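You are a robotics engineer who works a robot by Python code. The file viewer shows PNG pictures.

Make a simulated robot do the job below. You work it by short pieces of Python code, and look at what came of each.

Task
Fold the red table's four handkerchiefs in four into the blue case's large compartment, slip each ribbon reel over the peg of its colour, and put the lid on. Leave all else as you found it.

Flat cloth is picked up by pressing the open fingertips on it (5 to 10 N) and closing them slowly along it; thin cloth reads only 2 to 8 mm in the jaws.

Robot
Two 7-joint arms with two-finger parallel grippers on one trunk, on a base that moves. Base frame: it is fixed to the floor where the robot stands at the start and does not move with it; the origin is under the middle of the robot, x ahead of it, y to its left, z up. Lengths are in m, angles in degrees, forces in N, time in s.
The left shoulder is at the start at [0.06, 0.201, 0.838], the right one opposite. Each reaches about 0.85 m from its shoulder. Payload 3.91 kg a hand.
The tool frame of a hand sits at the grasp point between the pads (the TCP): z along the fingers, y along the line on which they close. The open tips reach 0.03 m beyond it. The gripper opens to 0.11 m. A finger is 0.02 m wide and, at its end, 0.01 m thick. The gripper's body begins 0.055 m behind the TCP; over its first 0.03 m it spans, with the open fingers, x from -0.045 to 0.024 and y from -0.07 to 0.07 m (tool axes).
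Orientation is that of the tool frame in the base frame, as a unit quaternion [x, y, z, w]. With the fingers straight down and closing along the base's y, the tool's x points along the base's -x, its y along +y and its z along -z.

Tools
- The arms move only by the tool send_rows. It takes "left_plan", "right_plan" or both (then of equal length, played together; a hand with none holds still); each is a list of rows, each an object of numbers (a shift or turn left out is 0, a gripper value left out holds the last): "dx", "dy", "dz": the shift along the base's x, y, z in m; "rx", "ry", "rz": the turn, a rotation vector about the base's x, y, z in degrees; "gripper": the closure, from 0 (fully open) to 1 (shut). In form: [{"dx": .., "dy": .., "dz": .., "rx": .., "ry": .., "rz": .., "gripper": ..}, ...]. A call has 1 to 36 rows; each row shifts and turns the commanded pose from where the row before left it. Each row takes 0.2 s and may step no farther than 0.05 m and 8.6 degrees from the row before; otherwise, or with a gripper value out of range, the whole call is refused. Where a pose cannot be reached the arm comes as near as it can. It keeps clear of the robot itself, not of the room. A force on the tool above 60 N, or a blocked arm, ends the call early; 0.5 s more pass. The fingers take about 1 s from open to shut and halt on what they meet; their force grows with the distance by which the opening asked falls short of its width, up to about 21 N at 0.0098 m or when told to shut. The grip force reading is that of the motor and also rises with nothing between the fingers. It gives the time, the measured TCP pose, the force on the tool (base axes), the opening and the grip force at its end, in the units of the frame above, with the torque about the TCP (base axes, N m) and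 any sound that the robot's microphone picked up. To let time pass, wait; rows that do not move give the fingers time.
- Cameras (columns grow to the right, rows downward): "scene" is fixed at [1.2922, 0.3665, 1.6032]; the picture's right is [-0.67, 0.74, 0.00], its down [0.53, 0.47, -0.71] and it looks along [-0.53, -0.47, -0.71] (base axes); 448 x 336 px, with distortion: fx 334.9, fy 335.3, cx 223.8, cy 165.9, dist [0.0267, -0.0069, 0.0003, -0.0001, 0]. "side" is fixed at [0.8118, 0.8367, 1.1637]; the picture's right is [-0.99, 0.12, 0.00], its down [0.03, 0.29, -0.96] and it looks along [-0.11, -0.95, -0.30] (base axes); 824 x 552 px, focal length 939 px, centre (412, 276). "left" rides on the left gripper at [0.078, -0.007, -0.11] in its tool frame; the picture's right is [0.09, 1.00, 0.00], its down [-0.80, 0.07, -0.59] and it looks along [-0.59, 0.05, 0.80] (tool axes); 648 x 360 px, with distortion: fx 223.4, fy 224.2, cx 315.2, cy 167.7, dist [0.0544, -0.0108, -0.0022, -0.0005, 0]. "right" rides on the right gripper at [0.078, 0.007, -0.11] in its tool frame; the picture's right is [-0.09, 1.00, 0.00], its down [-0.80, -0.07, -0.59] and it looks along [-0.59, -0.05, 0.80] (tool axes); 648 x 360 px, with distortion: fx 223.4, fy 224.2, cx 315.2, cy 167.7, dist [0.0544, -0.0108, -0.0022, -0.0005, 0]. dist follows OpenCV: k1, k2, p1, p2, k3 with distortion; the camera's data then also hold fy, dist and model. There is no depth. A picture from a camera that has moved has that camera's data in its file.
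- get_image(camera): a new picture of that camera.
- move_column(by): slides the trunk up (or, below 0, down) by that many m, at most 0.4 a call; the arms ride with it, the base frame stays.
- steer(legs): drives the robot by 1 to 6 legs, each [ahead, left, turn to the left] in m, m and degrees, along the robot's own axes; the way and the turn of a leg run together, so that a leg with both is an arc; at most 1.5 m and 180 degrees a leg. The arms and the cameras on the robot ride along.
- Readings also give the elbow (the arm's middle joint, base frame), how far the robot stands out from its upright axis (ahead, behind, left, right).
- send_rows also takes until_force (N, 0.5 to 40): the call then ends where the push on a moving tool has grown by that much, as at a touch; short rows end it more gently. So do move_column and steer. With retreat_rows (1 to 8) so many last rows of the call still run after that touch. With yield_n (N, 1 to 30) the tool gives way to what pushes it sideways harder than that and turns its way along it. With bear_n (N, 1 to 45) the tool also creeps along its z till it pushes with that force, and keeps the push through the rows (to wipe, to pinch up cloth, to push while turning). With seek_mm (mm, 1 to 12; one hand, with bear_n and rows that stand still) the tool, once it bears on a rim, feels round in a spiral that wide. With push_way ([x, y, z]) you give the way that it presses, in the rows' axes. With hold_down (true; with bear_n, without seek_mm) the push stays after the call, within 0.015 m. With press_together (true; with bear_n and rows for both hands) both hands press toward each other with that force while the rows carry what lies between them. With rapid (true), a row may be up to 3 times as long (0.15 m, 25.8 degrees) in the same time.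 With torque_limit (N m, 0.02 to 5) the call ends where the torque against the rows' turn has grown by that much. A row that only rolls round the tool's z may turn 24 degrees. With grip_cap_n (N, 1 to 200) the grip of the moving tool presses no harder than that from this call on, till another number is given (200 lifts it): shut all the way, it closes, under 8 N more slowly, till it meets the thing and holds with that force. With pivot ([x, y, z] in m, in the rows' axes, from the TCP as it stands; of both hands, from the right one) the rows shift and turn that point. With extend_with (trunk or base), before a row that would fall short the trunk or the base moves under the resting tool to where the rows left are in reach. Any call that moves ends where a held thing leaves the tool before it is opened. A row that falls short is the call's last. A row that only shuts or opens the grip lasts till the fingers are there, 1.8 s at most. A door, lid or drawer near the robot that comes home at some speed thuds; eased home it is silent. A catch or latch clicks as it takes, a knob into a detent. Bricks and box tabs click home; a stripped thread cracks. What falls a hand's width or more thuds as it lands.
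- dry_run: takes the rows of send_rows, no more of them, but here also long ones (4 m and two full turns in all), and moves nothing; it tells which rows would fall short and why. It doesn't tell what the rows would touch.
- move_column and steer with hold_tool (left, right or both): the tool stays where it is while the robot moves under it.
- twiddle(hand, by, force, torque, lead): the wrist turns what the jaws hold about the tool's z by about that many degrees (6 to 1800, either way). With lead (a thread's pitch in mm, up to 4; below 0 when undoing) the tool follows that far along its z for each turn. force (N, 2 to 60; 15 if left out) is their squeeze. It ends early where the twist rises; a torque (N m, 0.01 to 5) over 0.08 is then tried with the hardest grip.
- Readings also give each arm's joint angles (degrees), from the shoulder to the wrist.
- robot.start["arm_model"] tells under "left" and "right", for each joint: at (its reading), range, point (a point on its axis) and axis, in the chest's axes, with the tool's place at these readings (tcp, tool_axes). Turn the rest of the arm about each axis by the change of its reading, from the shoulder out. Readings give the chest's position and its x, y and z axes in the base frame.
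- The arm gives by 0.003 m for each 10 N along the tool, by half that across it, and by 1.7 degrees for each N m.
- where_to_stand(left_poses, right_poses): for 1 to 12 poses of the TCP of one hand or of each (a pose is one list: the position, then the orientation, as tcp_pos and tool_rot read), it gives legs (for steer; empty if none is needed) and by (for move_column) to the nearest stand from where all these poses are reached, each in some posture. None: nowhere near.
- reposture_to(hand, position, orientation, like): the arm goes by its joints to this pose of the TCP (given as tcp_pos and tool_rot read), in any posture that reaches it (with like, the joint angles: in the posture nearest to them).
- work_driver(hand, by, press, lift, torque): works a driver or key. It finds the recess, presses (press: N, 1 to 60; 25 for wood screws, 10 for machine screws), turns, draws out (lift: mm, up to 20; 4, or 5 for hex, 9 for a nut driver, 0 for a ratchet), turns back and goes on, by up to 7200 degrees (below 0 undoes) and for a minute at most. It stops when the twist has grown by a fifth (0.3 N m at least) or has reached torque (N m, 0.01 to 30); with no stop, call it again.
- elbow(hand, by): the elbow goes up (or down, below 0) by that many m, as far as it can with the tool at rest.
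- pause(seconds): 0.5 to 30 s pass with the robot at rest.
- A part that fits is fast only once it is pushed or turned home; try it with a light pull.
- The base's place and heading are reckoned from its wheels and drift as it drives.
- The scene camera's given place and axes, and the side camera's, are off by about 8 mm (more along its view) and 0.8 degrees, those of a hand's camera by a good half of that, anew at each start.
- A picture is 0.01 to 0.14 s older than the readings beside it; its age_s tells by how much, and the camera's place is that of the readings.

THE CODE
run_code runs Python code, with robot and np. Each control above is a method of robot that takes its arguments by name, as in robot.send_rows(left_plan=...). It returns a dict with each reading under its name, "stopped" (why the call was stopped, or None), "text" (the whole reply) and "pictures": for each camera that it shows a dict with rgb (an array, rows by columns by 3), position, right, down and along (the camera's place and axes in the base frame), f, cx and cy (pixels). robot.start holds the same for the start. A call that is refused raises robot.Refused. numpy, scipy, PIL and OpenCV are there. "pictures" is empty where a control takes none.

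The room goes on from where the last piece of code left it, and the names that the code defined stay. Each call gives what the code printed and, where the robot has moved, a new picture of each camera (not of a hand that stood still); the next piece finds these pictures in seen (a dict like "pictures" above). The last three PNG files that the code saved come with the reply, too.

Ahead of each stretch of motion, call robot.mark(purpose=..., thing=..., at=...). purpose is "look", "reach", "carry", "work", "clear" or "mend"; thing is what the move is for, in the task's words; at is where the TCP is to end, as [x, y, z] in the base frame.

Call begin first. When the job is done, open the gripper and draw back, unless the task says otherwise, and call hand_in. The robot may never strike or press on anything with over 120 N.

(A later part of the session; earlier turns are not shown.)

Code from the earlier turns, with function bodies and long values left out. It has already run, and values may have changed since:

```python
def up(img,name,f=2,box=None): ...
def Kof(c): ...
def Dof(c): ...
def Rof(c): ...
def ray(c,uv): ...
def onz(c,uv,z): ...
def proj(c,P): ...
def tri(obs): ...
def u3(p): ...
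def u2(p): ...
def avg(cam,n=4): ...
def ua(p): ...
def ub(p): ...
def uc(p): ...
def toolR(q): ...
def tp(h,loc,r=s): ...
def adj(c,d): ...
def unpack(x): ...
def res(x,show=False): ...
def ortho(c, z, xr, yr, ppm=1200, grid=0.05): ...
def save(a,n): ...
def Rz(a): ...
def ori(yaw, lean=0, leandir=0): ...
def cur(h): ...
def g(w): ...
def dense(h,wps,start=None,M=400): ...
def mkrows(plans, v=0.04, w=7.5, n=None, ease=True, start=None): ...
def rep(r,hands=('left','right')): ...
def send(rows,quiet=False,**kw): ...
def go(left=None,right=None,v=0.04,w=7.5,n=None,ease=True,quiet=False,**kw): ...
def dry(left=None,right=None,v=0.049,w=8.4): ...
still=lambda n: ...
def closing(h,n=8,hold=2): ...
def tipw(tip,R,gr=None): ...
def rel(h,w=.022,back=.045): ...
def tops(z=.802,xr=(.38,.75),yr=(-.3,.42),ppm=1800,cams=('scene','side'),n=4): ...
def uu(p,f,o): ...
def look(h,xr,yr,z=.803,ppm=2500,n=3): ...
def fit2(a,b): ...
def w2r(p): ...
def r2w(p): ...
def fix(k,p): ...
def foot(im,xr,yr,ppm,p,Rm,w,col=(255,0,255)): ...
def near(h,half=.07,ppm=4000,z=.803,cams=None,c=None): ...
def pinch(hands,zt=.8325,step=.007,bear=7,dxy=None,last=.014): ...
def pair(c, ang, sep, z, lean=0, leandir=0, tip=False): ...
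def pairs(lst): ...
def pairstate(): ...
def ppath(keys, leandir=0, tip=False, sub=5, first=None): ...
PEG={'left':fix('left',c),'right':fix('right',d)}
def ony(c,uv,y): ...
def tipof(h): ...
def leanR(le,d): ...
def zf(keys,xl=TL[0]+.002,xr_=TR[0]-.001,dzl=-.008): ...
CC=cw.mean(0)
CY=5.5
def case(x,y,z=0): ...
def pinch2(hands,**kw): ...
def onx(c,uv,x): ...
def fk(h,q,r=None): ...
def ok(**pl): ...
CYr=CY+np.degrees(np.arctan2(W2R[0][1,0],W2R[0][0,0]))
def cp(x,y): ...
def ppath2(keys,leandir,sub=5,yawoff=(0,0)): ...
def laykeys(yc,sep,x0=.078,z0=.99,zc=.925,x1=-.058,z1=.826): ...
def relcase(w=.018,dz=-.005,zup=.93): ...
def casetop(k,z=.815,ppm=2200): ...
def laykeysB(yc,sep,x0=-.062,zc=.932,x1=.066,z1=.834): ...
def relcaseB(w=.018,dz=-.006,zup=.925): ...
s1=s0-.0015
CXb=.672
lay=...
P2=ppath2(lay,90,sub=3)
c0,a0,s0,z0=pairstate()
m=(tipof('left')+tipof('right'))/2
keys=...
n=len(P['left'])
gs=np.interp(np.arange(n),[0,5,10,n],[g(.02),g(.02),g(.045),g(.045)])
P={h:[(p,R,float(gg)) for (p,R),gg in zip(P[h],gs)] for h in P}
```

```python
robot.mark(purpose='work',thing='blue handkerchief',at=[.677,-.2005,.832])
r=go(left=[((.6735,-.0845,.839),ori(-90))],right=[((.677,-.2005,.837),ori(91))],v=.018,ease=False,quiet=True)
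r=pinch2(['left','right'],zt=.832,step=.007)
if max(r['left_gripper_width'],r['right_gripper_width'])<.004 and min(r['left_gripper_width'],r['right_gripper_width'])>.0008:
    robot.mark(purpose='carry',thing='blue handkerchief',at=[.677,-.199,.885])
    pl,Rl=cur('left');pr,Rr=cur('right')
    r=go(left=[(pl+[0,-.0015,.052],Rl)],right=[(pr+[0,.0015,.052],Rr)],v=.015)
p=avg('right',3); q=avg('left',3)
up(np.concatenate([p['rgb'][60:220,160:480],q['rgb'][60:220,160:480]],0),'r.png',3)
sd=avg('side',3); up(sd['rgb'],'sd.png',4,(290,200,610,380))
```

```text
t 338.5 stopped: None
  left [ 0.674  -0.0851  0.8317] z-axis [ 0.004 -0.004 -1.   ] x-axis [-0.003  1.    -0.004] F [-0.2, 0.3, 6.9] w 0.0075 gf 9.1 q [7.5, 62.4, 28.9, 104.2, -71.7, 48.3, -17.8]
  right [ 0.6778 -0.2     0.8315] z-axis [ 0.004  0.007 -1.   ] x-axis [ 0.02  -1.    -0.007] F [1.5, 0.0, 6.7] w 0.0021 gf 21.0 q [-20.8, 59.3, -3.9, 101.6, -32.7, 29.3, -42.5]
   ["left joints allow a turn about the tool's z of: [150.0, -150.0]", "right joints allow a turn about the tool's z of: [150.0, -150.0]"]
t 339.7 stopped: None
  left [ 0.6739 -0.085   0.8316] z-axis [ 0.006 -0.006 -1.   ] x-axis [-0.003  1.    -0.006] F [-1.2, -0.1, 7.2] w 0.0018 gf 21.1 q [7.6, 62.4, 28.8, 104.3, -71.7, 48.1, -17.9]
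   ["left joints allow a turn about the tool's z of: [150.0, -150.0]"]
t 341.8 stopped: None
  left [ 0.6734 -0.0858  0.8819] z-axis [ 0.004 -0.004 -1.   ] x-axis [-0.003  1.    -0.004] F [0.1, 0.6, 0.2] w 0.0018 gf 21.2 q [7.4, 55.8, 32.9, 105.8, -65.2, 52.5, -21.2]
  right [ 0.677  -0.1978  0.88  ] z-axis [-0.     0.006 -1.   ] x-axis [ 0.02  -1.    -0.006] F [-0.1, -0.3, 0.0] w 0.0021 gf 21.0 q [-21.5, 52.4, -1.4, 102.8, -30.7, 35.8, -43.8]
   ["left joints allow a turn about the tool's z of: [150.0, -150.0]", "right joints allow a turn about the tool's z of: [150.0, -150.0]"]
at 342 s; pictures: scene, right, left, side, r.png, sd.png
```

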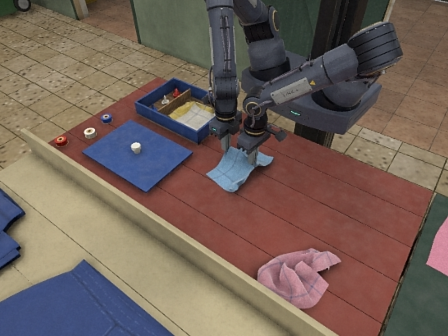

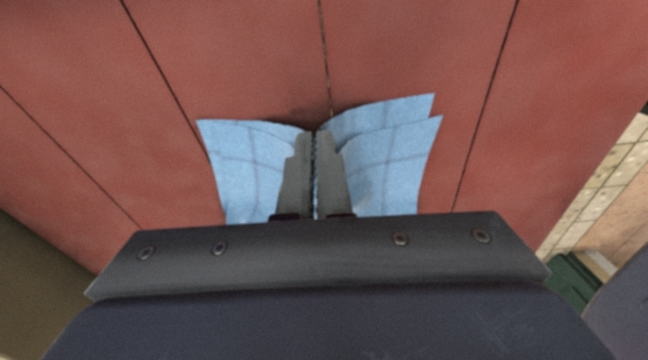

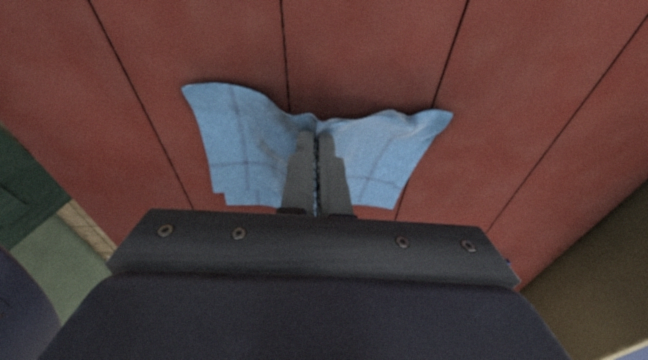

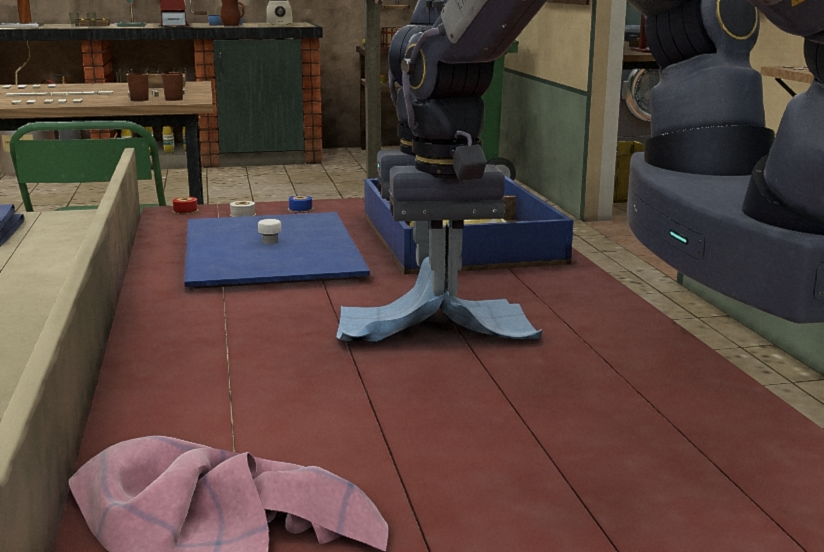

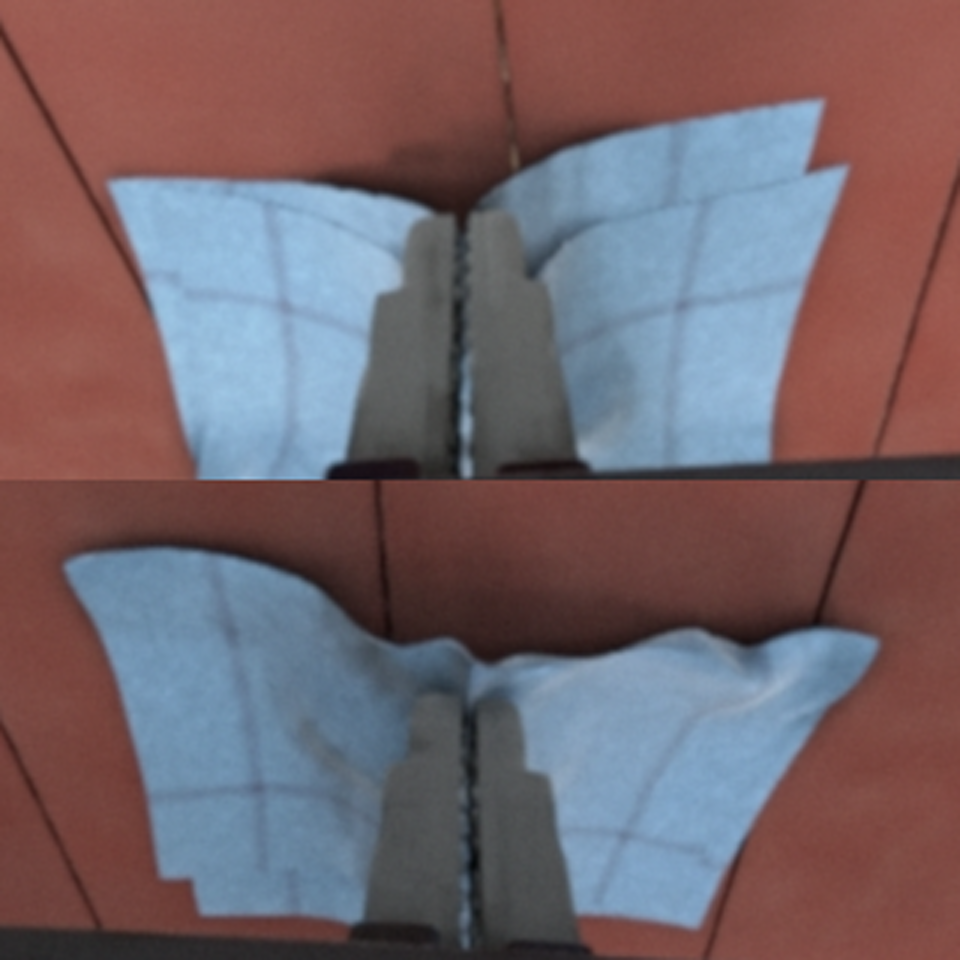

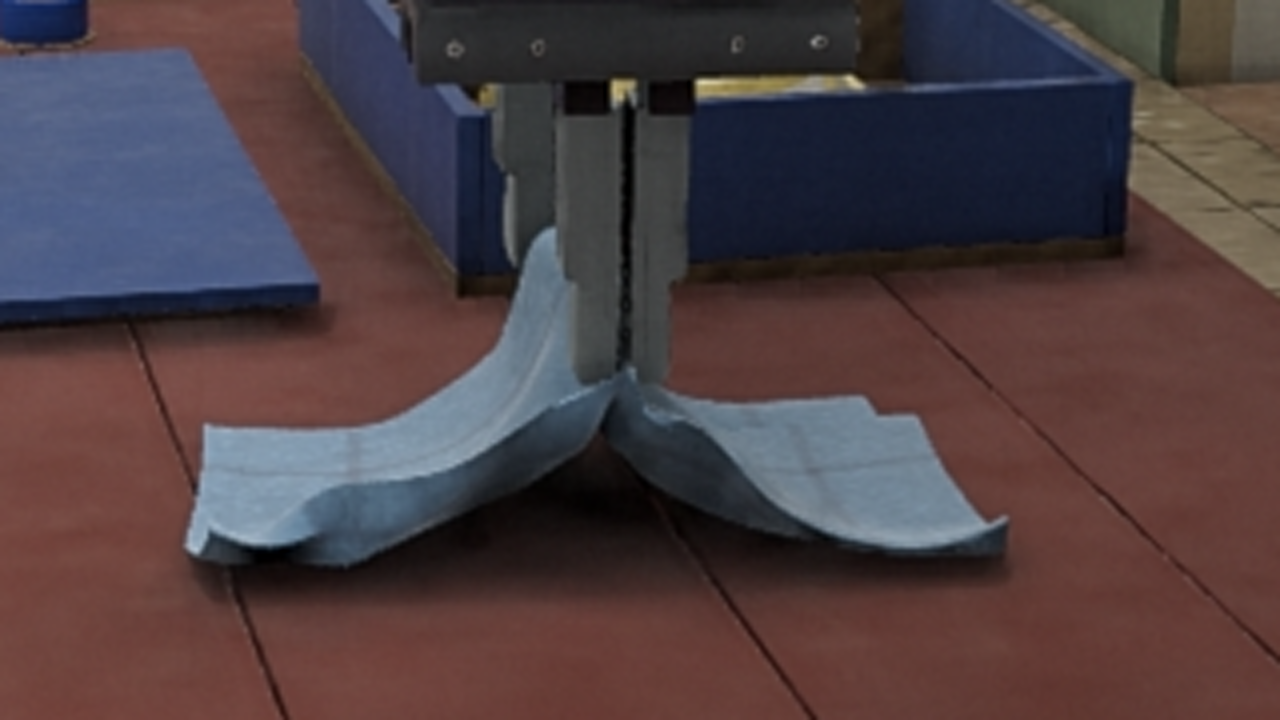

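```python
c0,a0,s0,z0=pairstate(); YC=.02; SEP=s0
keys=[(*c0,a0,s0,z0-.03,0),(c0[0],c0[1]-.003,a0,s0,.93,0),(c0[0]-.02,c0[1]-.04,2,s0,.987,0),(*cp(0,YC+.12),CYr,s0,1.005,2),(*cp(-.05,YC),CYr,s0,1.0,6)]
P=ppath2(keys,CYr,sub=3)
P2=ppath2([keys[-1]]+laykeysB(YC,s0,zc=.94,z1=.842),CYr,sub=2)
if ok(**{h:P[h]+P2[h] for h in P}):
    robot.mark(purpose='carry',thing='blue handkerchief',at=[float(x) for x in P['right'][-1][0]])
    r=go(**P,v=.025)
    sd=avg('side',3); up(sd['rgb'],'sd.png',4,(340,40,660,300))
    sc=avg('scene',3); up(sc['rgb'],'sc.png',7,(110,20,290,160))
```

```text
every row is in reach
t 347.2 stopped: None
  left [ 0.5366 -0.42    1.0299] z-axis [-0.104 -0.005 -0.995] x-axis [-0.092  0.996  0.005] F [0.1, 0.8, -0.4] w 0.0018 gf 20.8 q [-41.0, 70.3, 42.7, 66.4, -42.5, 80.1, 1.3]
  right [ 0.5473 -0.5325  1.029 ] z-axis [-0.103 -0.014 -0.995] x-axis [ 0.089 -0.996  0.005] F [-0.1, -0.2, -0.3] w 0.0021 gf 21.2 q [11.8, 4.2, -12.9, 117.1, -24.5, 57.8, -105.6]
   ["left joints allow a turn about the tool's z of: [160.0, -150.0]", "right joints allow a turn about the tool's z of: [150.0, -60.0]"]
at 348 s; pictures: scene, right, left, side, sd.png, sc.png
```

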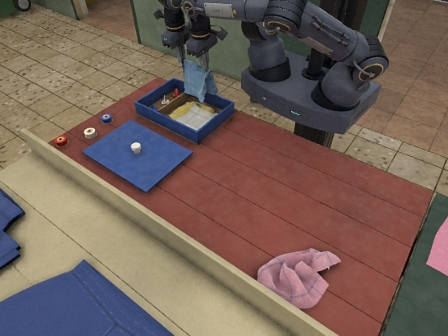

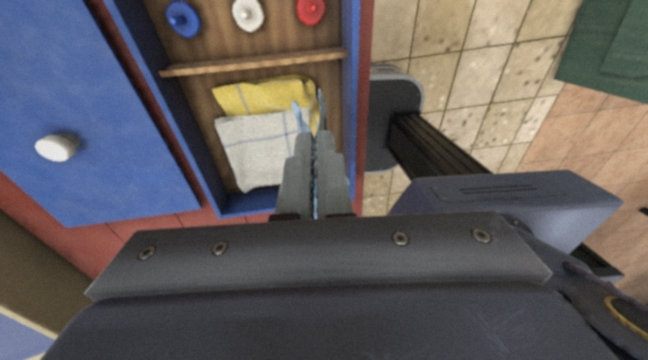

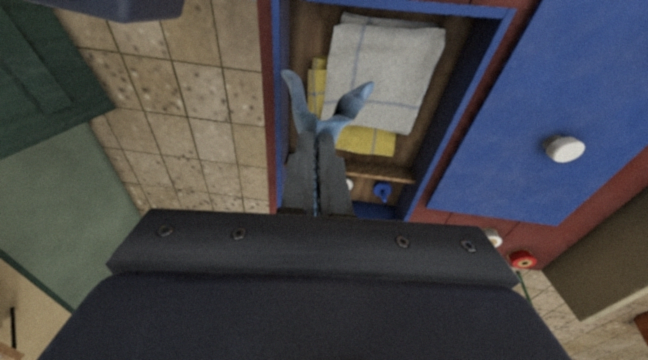

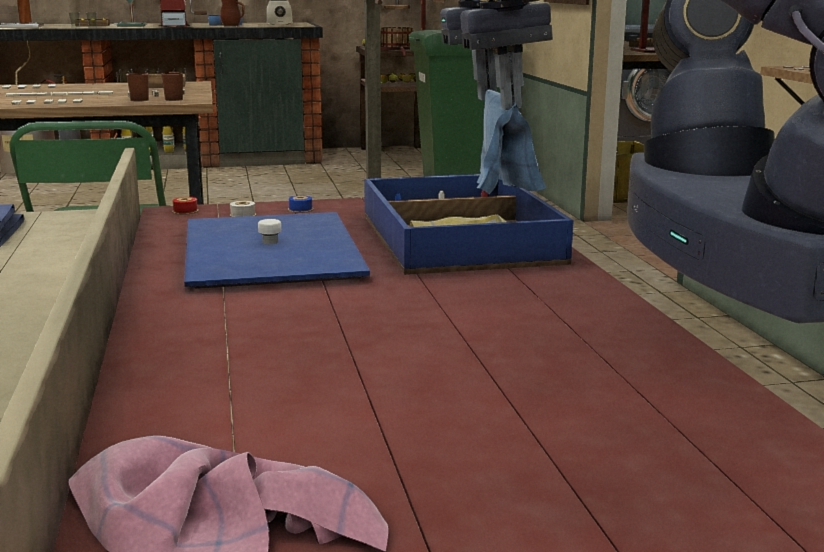

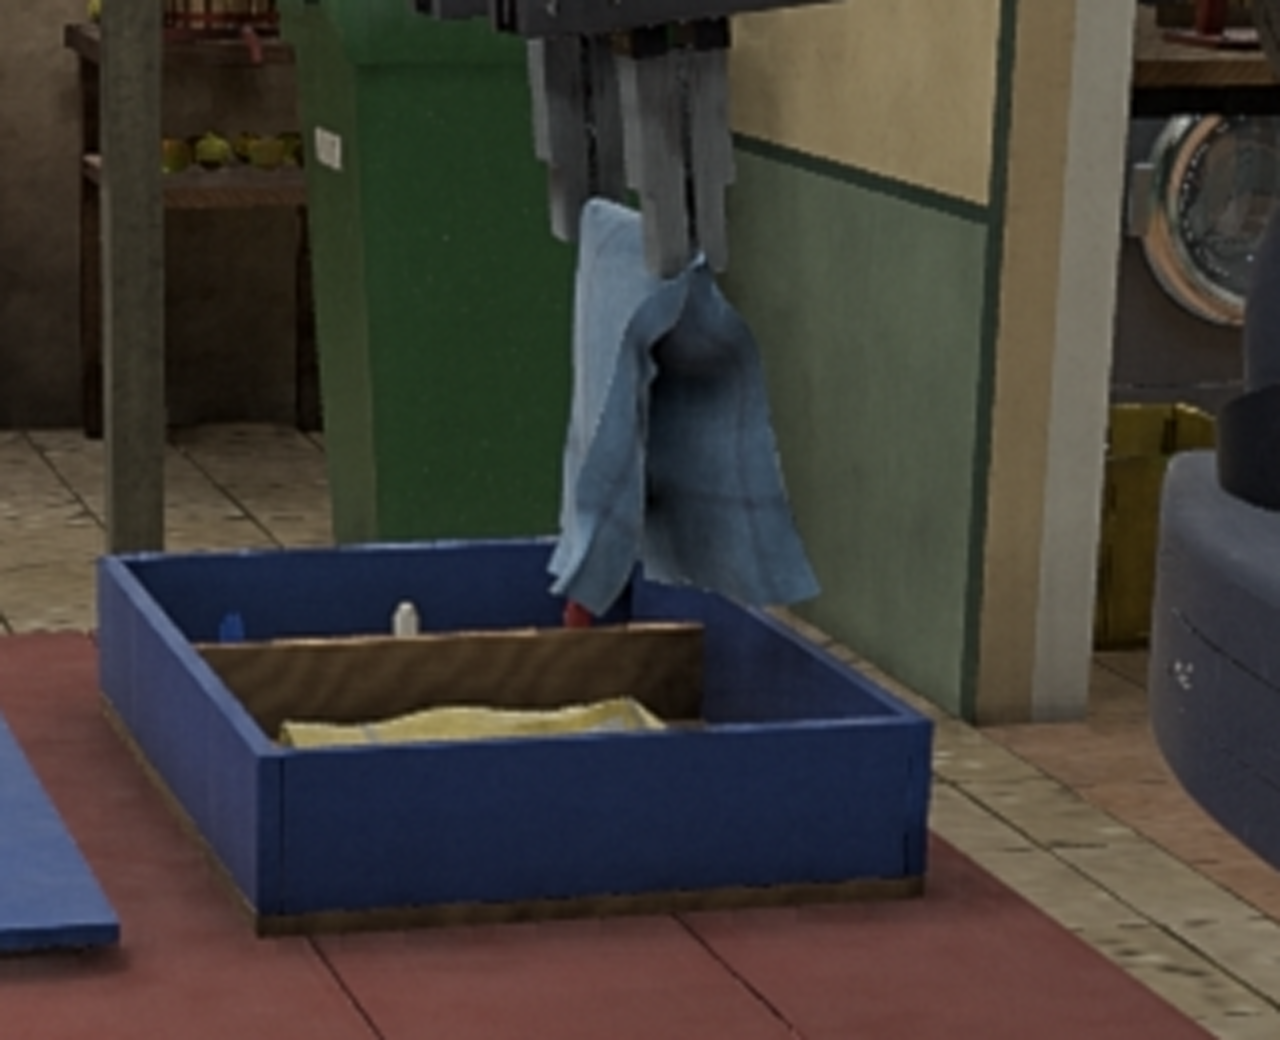

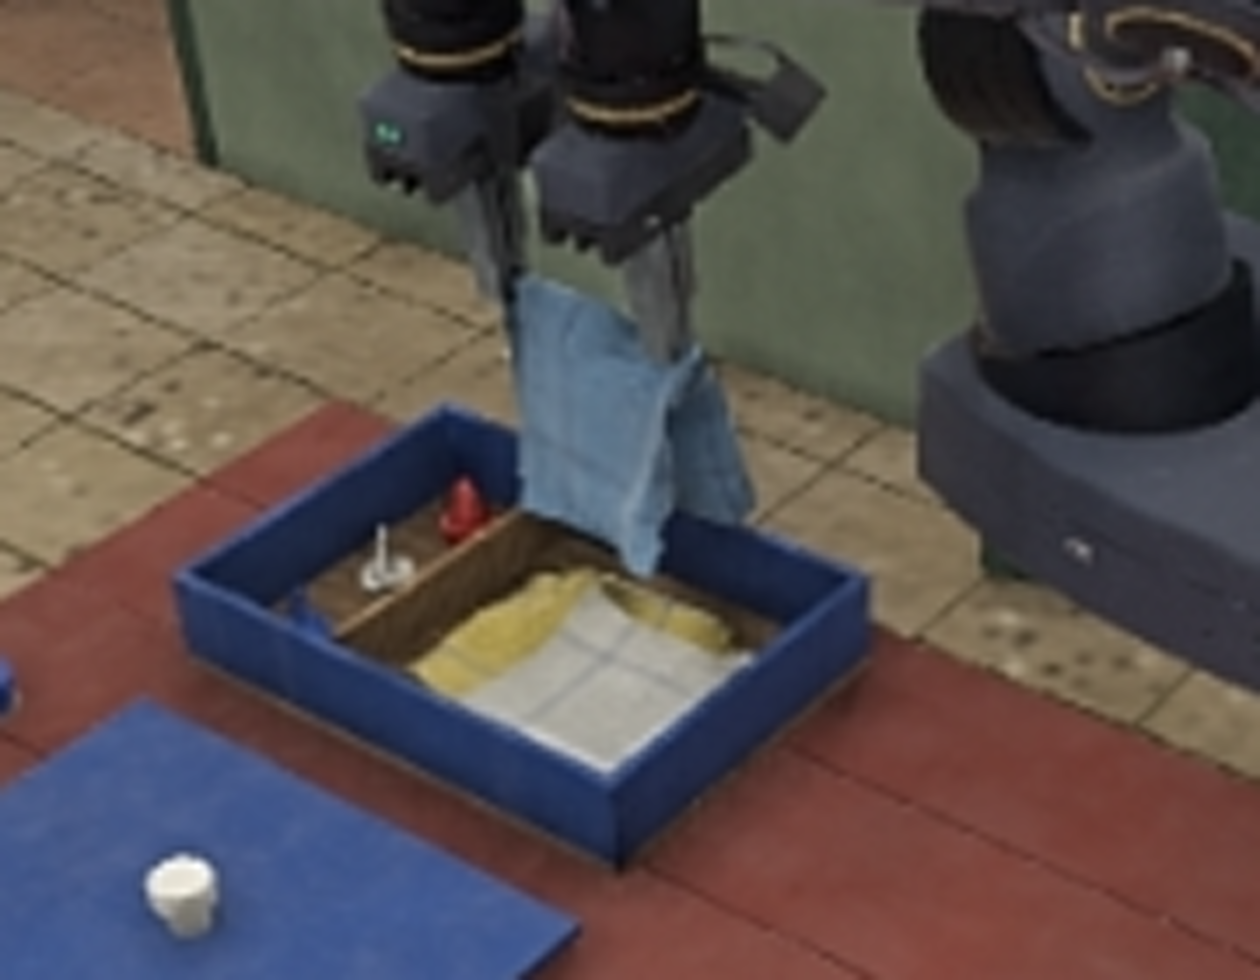

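```python
pl=fix('left',avg('left',3)); pr=fix('right',avg('right',3)); sdv=fix('side',avg('side',3)); scv=fix('scene',avg('scene',3))
def loc(p):
    q=Rz(-CY)@(r2w(np.array(p))-CC); return np.array([q[0],q[1],p[2]]).round(4)
for nm,obs in (('far',[(pl,(372,84)),(sdv,(488,193)),(scv,(110+645/7,20+572/7))]),('near',[(pl,(288,71)),(sdv,(544.5,189)),(scv,(110+752/7,20+512/7))]),('farR',[(pr,(296,103)),(sdv,(478,183)),(scv,(110+523/7,20+505/7))])):
    t=tri(obs); print(nm,t, loc(t[0] if isinstance(t,tuple) else t))
print(loc(tipof('left')),loc(tipof('right')))
up(np.concatenate([pr['rgb'][40:200,220:420],pl['rgb'][40:200,220:420]],1),'r.png',4)
PEG['right3']=pr
```

```text
far (array([ 0.574 , -0.4009,  0.8917]), [6.2, 6.2, 1.2]) [-0.0079  0.0921  0.8917]
near (array([ 0.4892, -0.4049,  0.8902]), [2.1, 2.2, 0.3]) [-0.0927  0.0958  0.8902]
farR (array([ 0.555 , -0.5211,  0.877 ]), [2.2, 1.2, 0.2]) [-0.0377 -0.026   0.877 ]
[-0.05    0.0765  1.0001] [-0.0495 -0.0368  0.9992]
at 348 s; pictures: r.png
```

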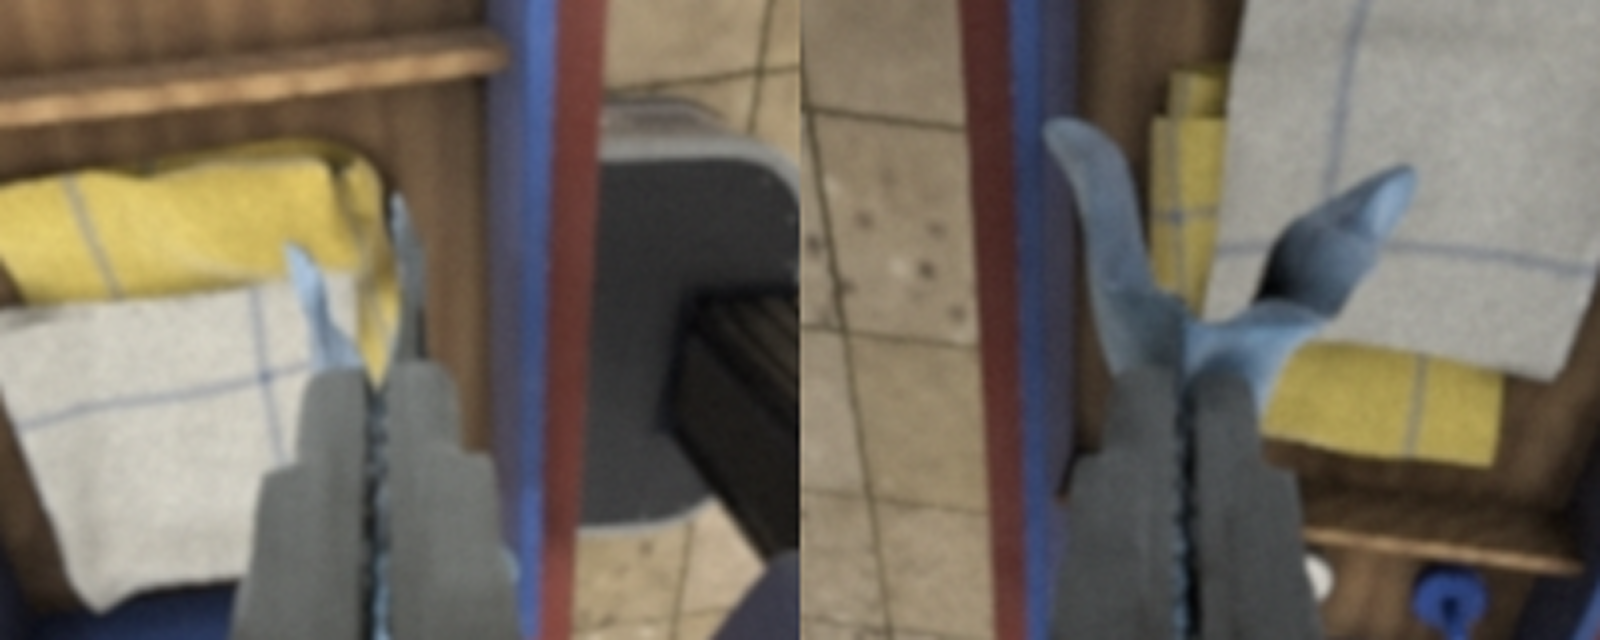

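```python
c0,a0,s0,z0=pairstate(); m=(tipof('left')+tipof('right'))/2
keys=[(m[0],m[1],a0,s0,m[2],6)]+[(*cp(x,YC),CYr,s0,z,le) for x,z,le in((-.078,.975,13),(-.08,.940,17),(-.05,.922,18),(0,.890,19),(.045,.861,20),(.067,.841,20))]
P=ppath2(keys,CYr,sub=3)
if ok(**P):
    robot.mark(purpose='carry',thing='blue handkerchief',at=[float(x) for x in P['right'][-1][0]])
    r=go(**P,v=.014)
    sc=avg('scene',3); up(sc['rgb'],'sc.png',7,(110,30,290,170))
    save(np.concatenate([casetop('left',.83),casetop('right',.83)],1),'n.png')
```

```text
every row is in reach
t 351.9 stopped: None
  left [ 0.6606 -0.4084  0.8685] z-axis [-0.337 -0.034 -0.941] x-axis [-0.094  0.996 -0.002] F [0.3, 0.8, -0.5] w 0.0018 gf 21.0 q [-31.7, 95.9, 40.9, 35.5, -42.1, 83.9, -25.4]
  right [ 0.6705 -0.5212  0.8694] z-axis [-0.338 -0.032 -0.941] x-axis [ 0.096 -0.995 -0.001] F [-0.7, -0.5, -0.3] w 0.0021 gf 21.1 q [13.7, 47.1, -10.3, 88.5, -22.8, 58.5, -99.1]
   ["left joints allow a turn about the tool's z of: [150.0, -150.0]", "right joints allow a turn about the tool's z of: [150.0, -90.0]"]
at 352 s; pictures: scene, right, left, side, sc.png, n.png
```

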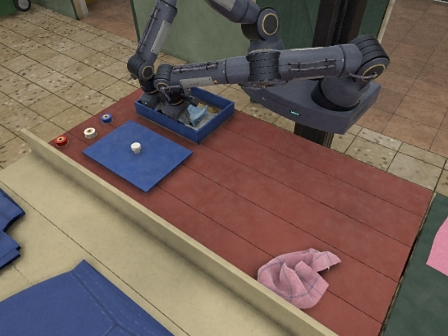

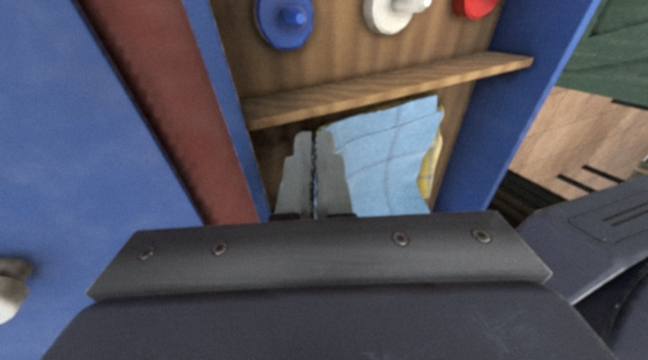

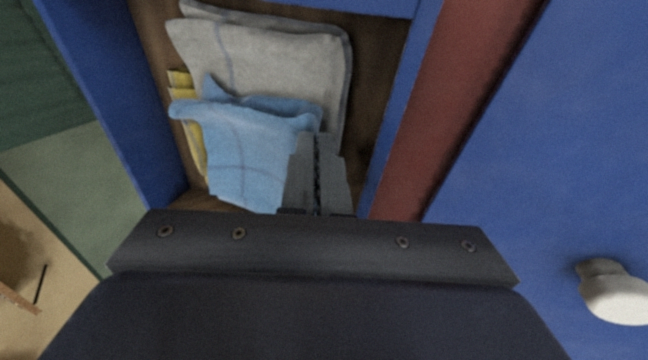

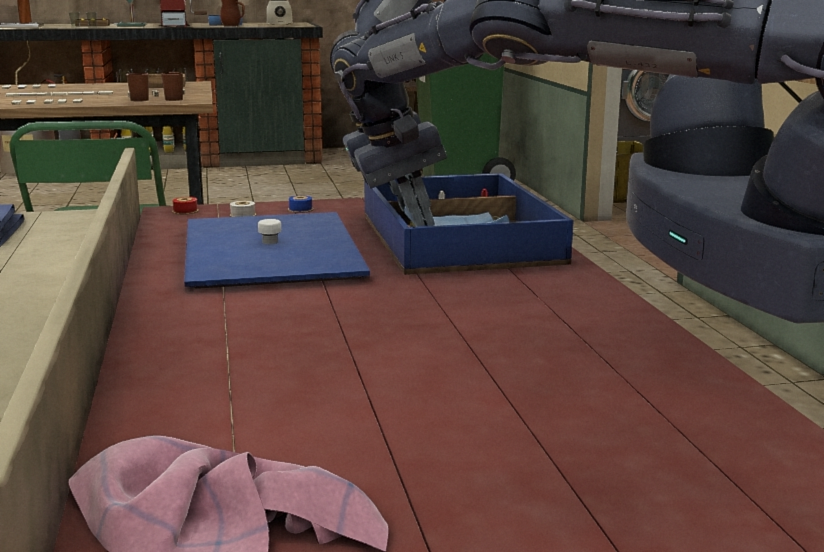

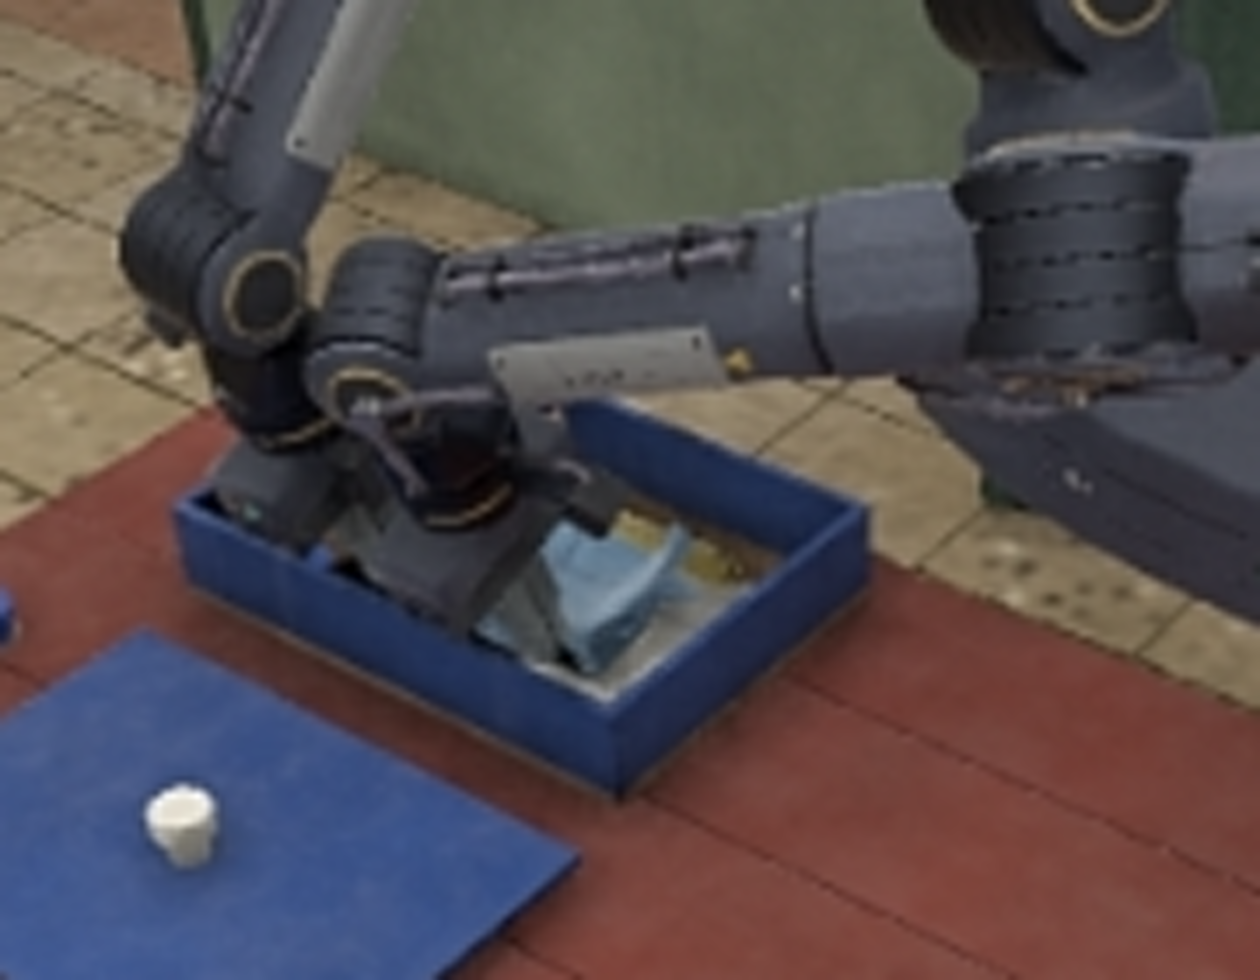

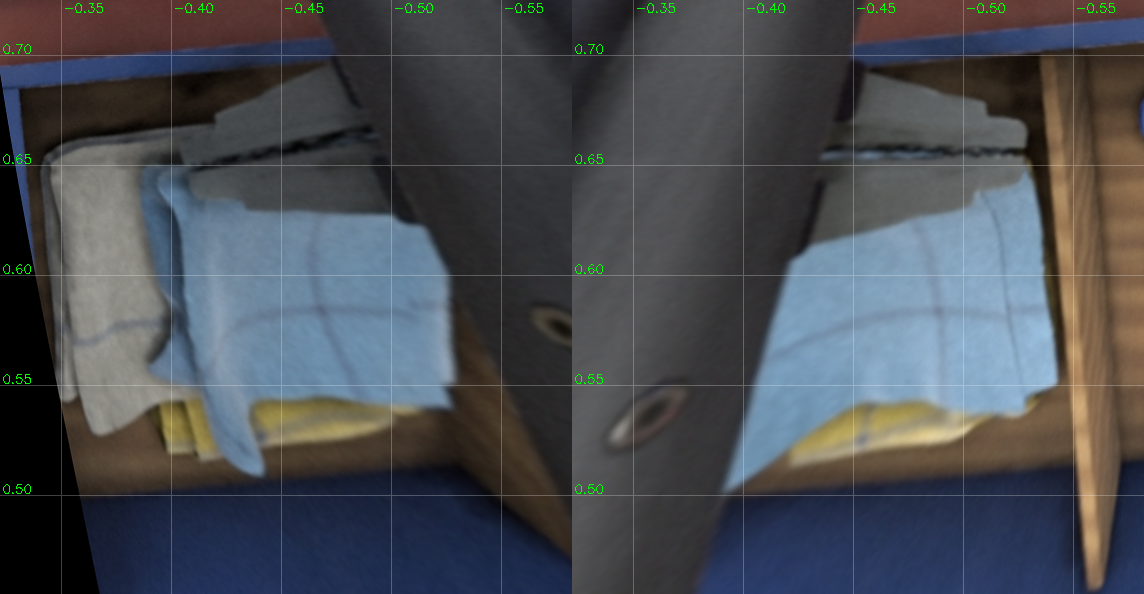

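```python
robot.mark(purpose='clear',thing='blue handkerchief',at=[.635,-.524,.955])
r=relcaseB(dz=-.006,zup=.915)
sc=avg('scene',3); up(sc['rgb'],'sc.png',7,(110,30,290,170))
sd=avg('side',3); up(sd['rgb'],'sd.png',5,(340,130,600,290))
save(np.concatenate([casetop('left',.83),casetop('right',.83)],1),'n.png')
```

```text
t 354.8 stopped: None
  left [ 0.6246 -0.4117  0.9447] z-axis [-0.039 -0.005 -0.999] x-axis [-0.086  0.996 -0.001] F [0.3, 0.5, -0.1] w 0.018 gf 0.1 q [-36.0, 79.2, 37.4, 59.7, -49.6, 74.2, -7.5]
  right [ 0.634  -0.5239  0.945 ] z-axis [-0.041 -0.003 -0.999] x-axis [ 0.089 -0.996 -0.   ] F [0.0, -0.3, 0.1] w 0.018 gf 0.1 q [14.2, 24.6, -10.4, 108.6, -22.5, 43.3, -102.3]
   ["left joints allow a turn about the tool's z of: [160.0, -150.0]", "right joints allow a turn about the tool's z of: [150.0, -80.0]"]
at 355 s; pictures: scene, right, left, side, sc.png, sd.png, n.png
```

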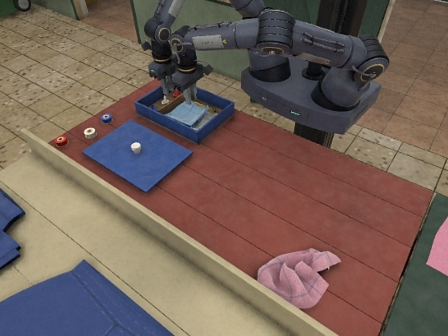

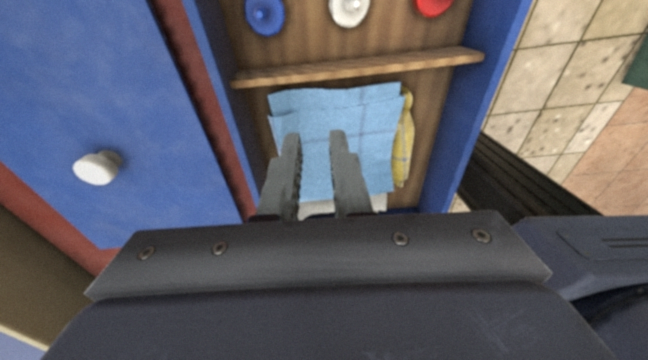

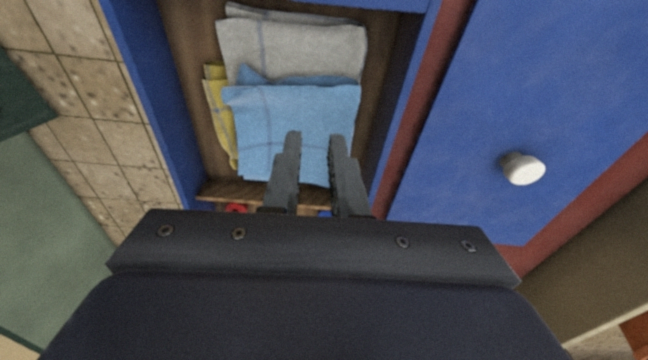

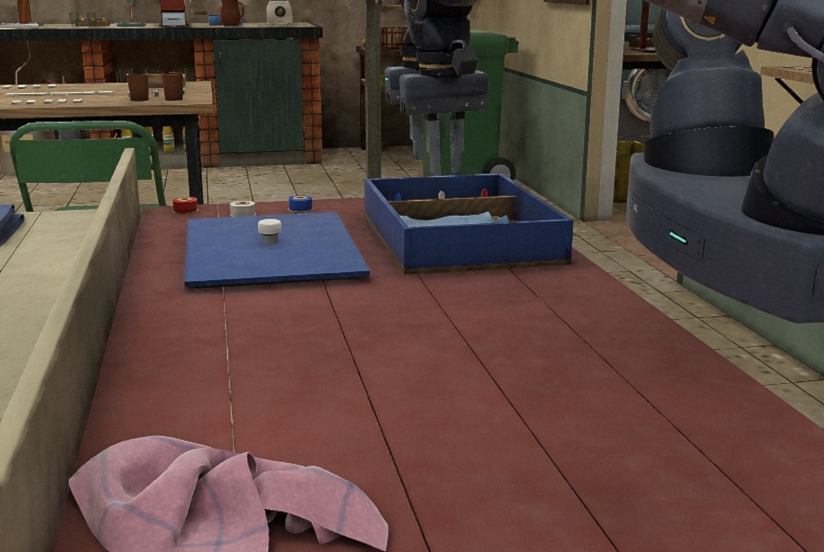

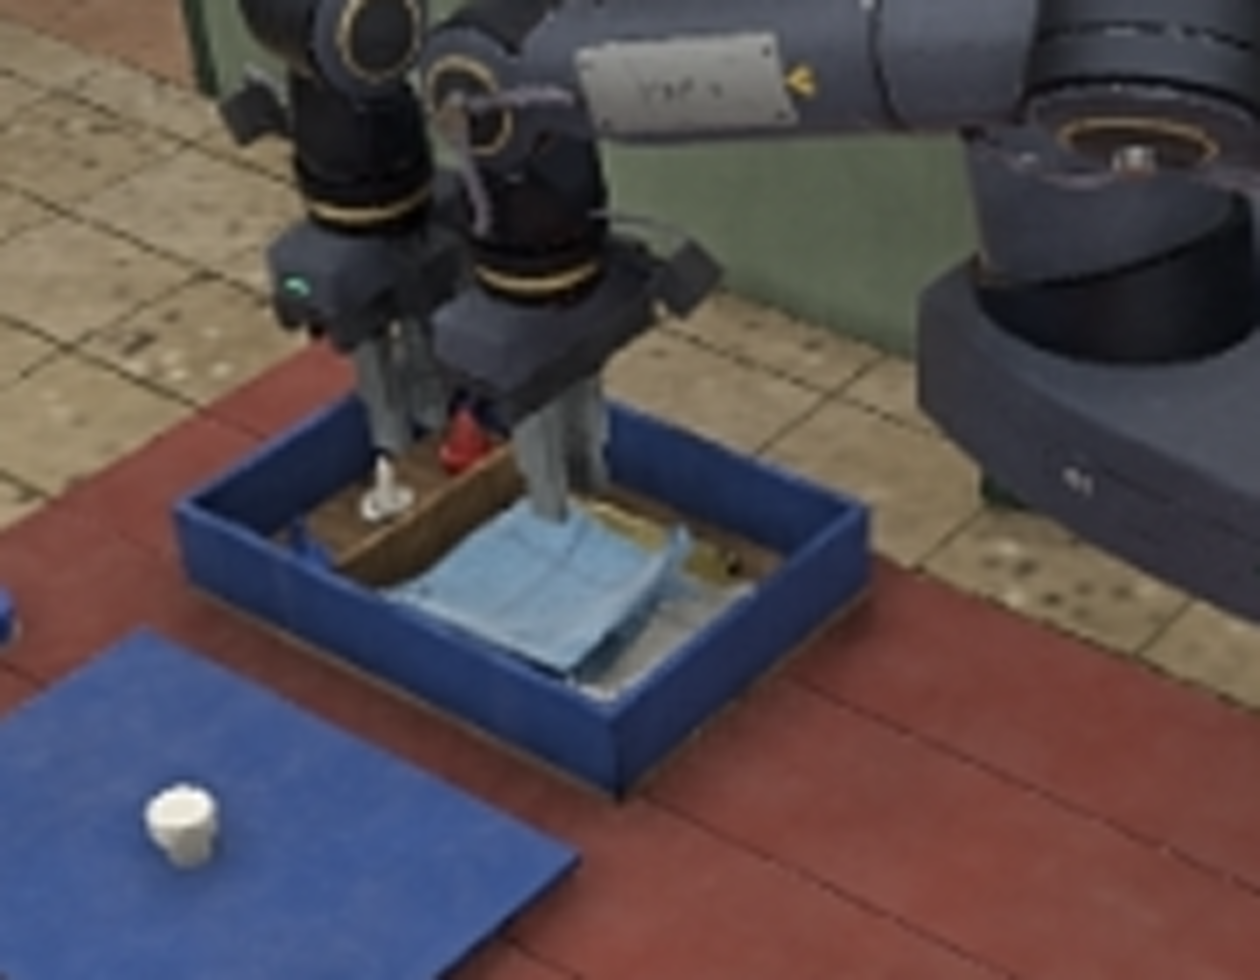

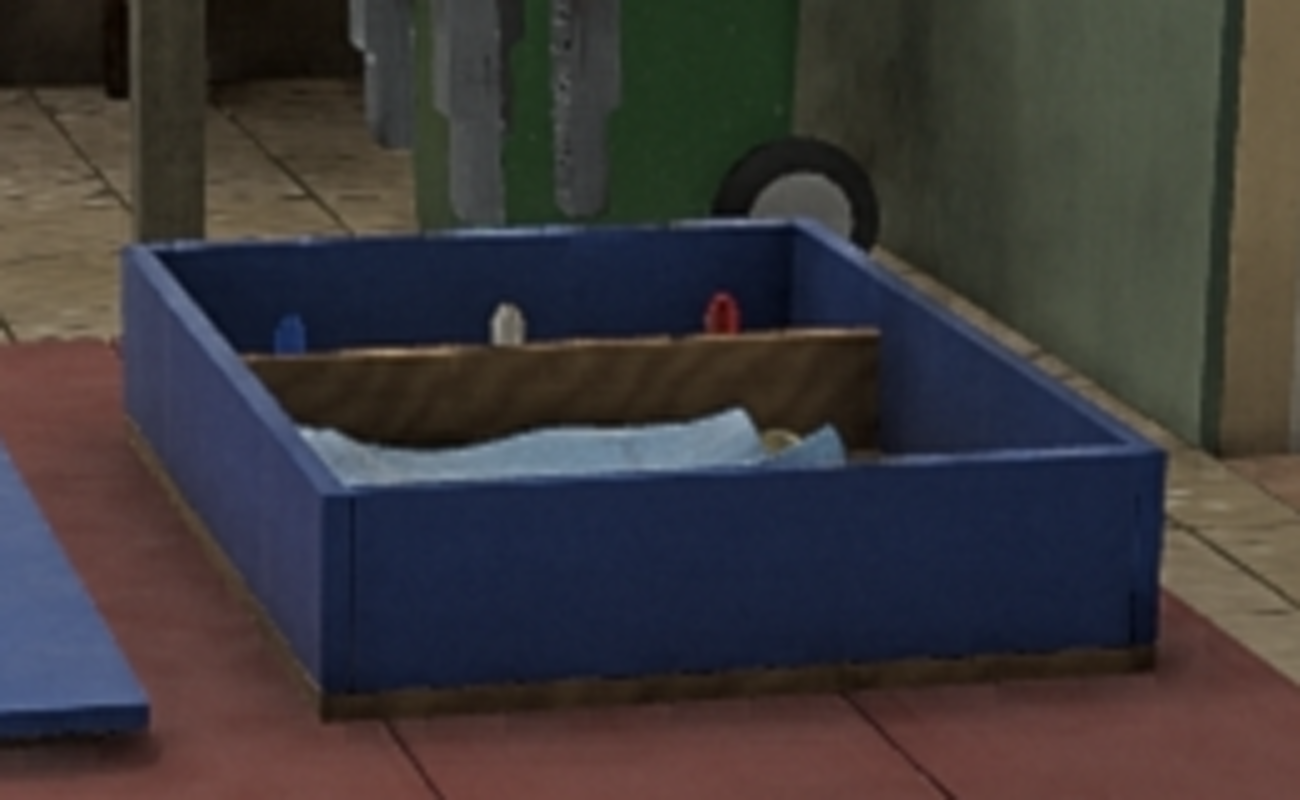

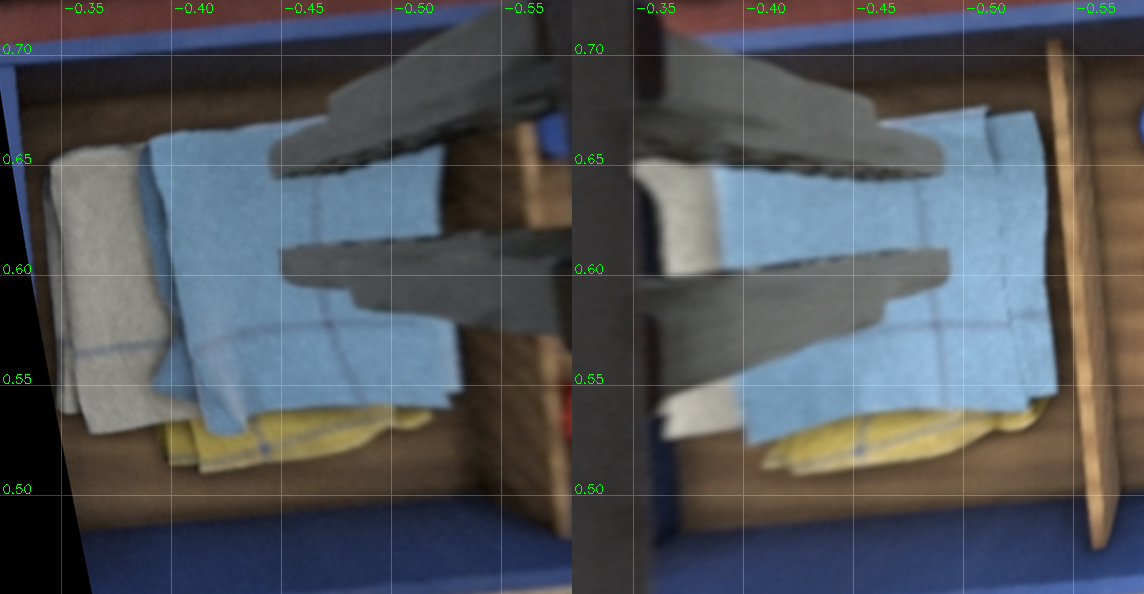

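```python
Rl=ori(-90+CYr)
w=[((.603,-.414,.915),Rl,g(.08)),((.597,-.413,.886),Rl,g(.084)),((.596,-.407,.862),Rl,g(.084))]
if ok(left=w):
    robot.mark(purpose='work',thing='blue handkerchief',at=[.596,-.406,.85])
    r=go(left=w,v=.02,quiet=True)
    r=send({'left':[dict(dy=.001,dz=-.005)]+still(4)},bear_n=5)
    robot.mark(purpose='clear',thing='blue handkerchief',at=[.605,-.405,.945])
    r=go(left=[((.597,-.406,.89),Rl,g(.084)),((.605,-.40,.945),Rl,g(.06))],v=.03)
    sc=avg('scene',3); up(sc['rgb'],'sc.png',7,(110,30,290,170))
    sd=avg('side',3); up(sd['rgb'],'sd.png',5,(340,130,600,290))
    save(np.concatenate([casetop('left',.83),casetop('right',.83)],1),'n.png')
```

```text
every row is in reach
t 358.2 stopped: None
  left [ 0.5957 -0.4056  0.8481] z-axis [-0.002  0.004 -1.   ] x-axis [-0.086  0.996  0.004] F [0.1, 0.7, 0.7] w 0.084 gf 0.1 q [-36.1, 85.6, 32.4, 67.3, -55.8, 61.7, 0.6]
   ["left joints allow a turn about the tool's z of: [180.0, -220.0]"]
t 359.6 stopped: None
  left [ 0.6049 -0.4005  0.9452] z-axis [ 0.004 -0.004 -1.   ] x-axis [-0.095  0.996 -0.004] F [-0.1, 0.7, 0.3] w 0.0597 gf 0.0 q [-36.5, 75.5, 35.5, 68.1, -50.5, 69.9, -2.0]
   ["left joints allow a turn about the tool's z of: [160.0, -170.0]"]
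at 360 s; pictures: scene, left, side, sc.png, sd.png, n.png
```

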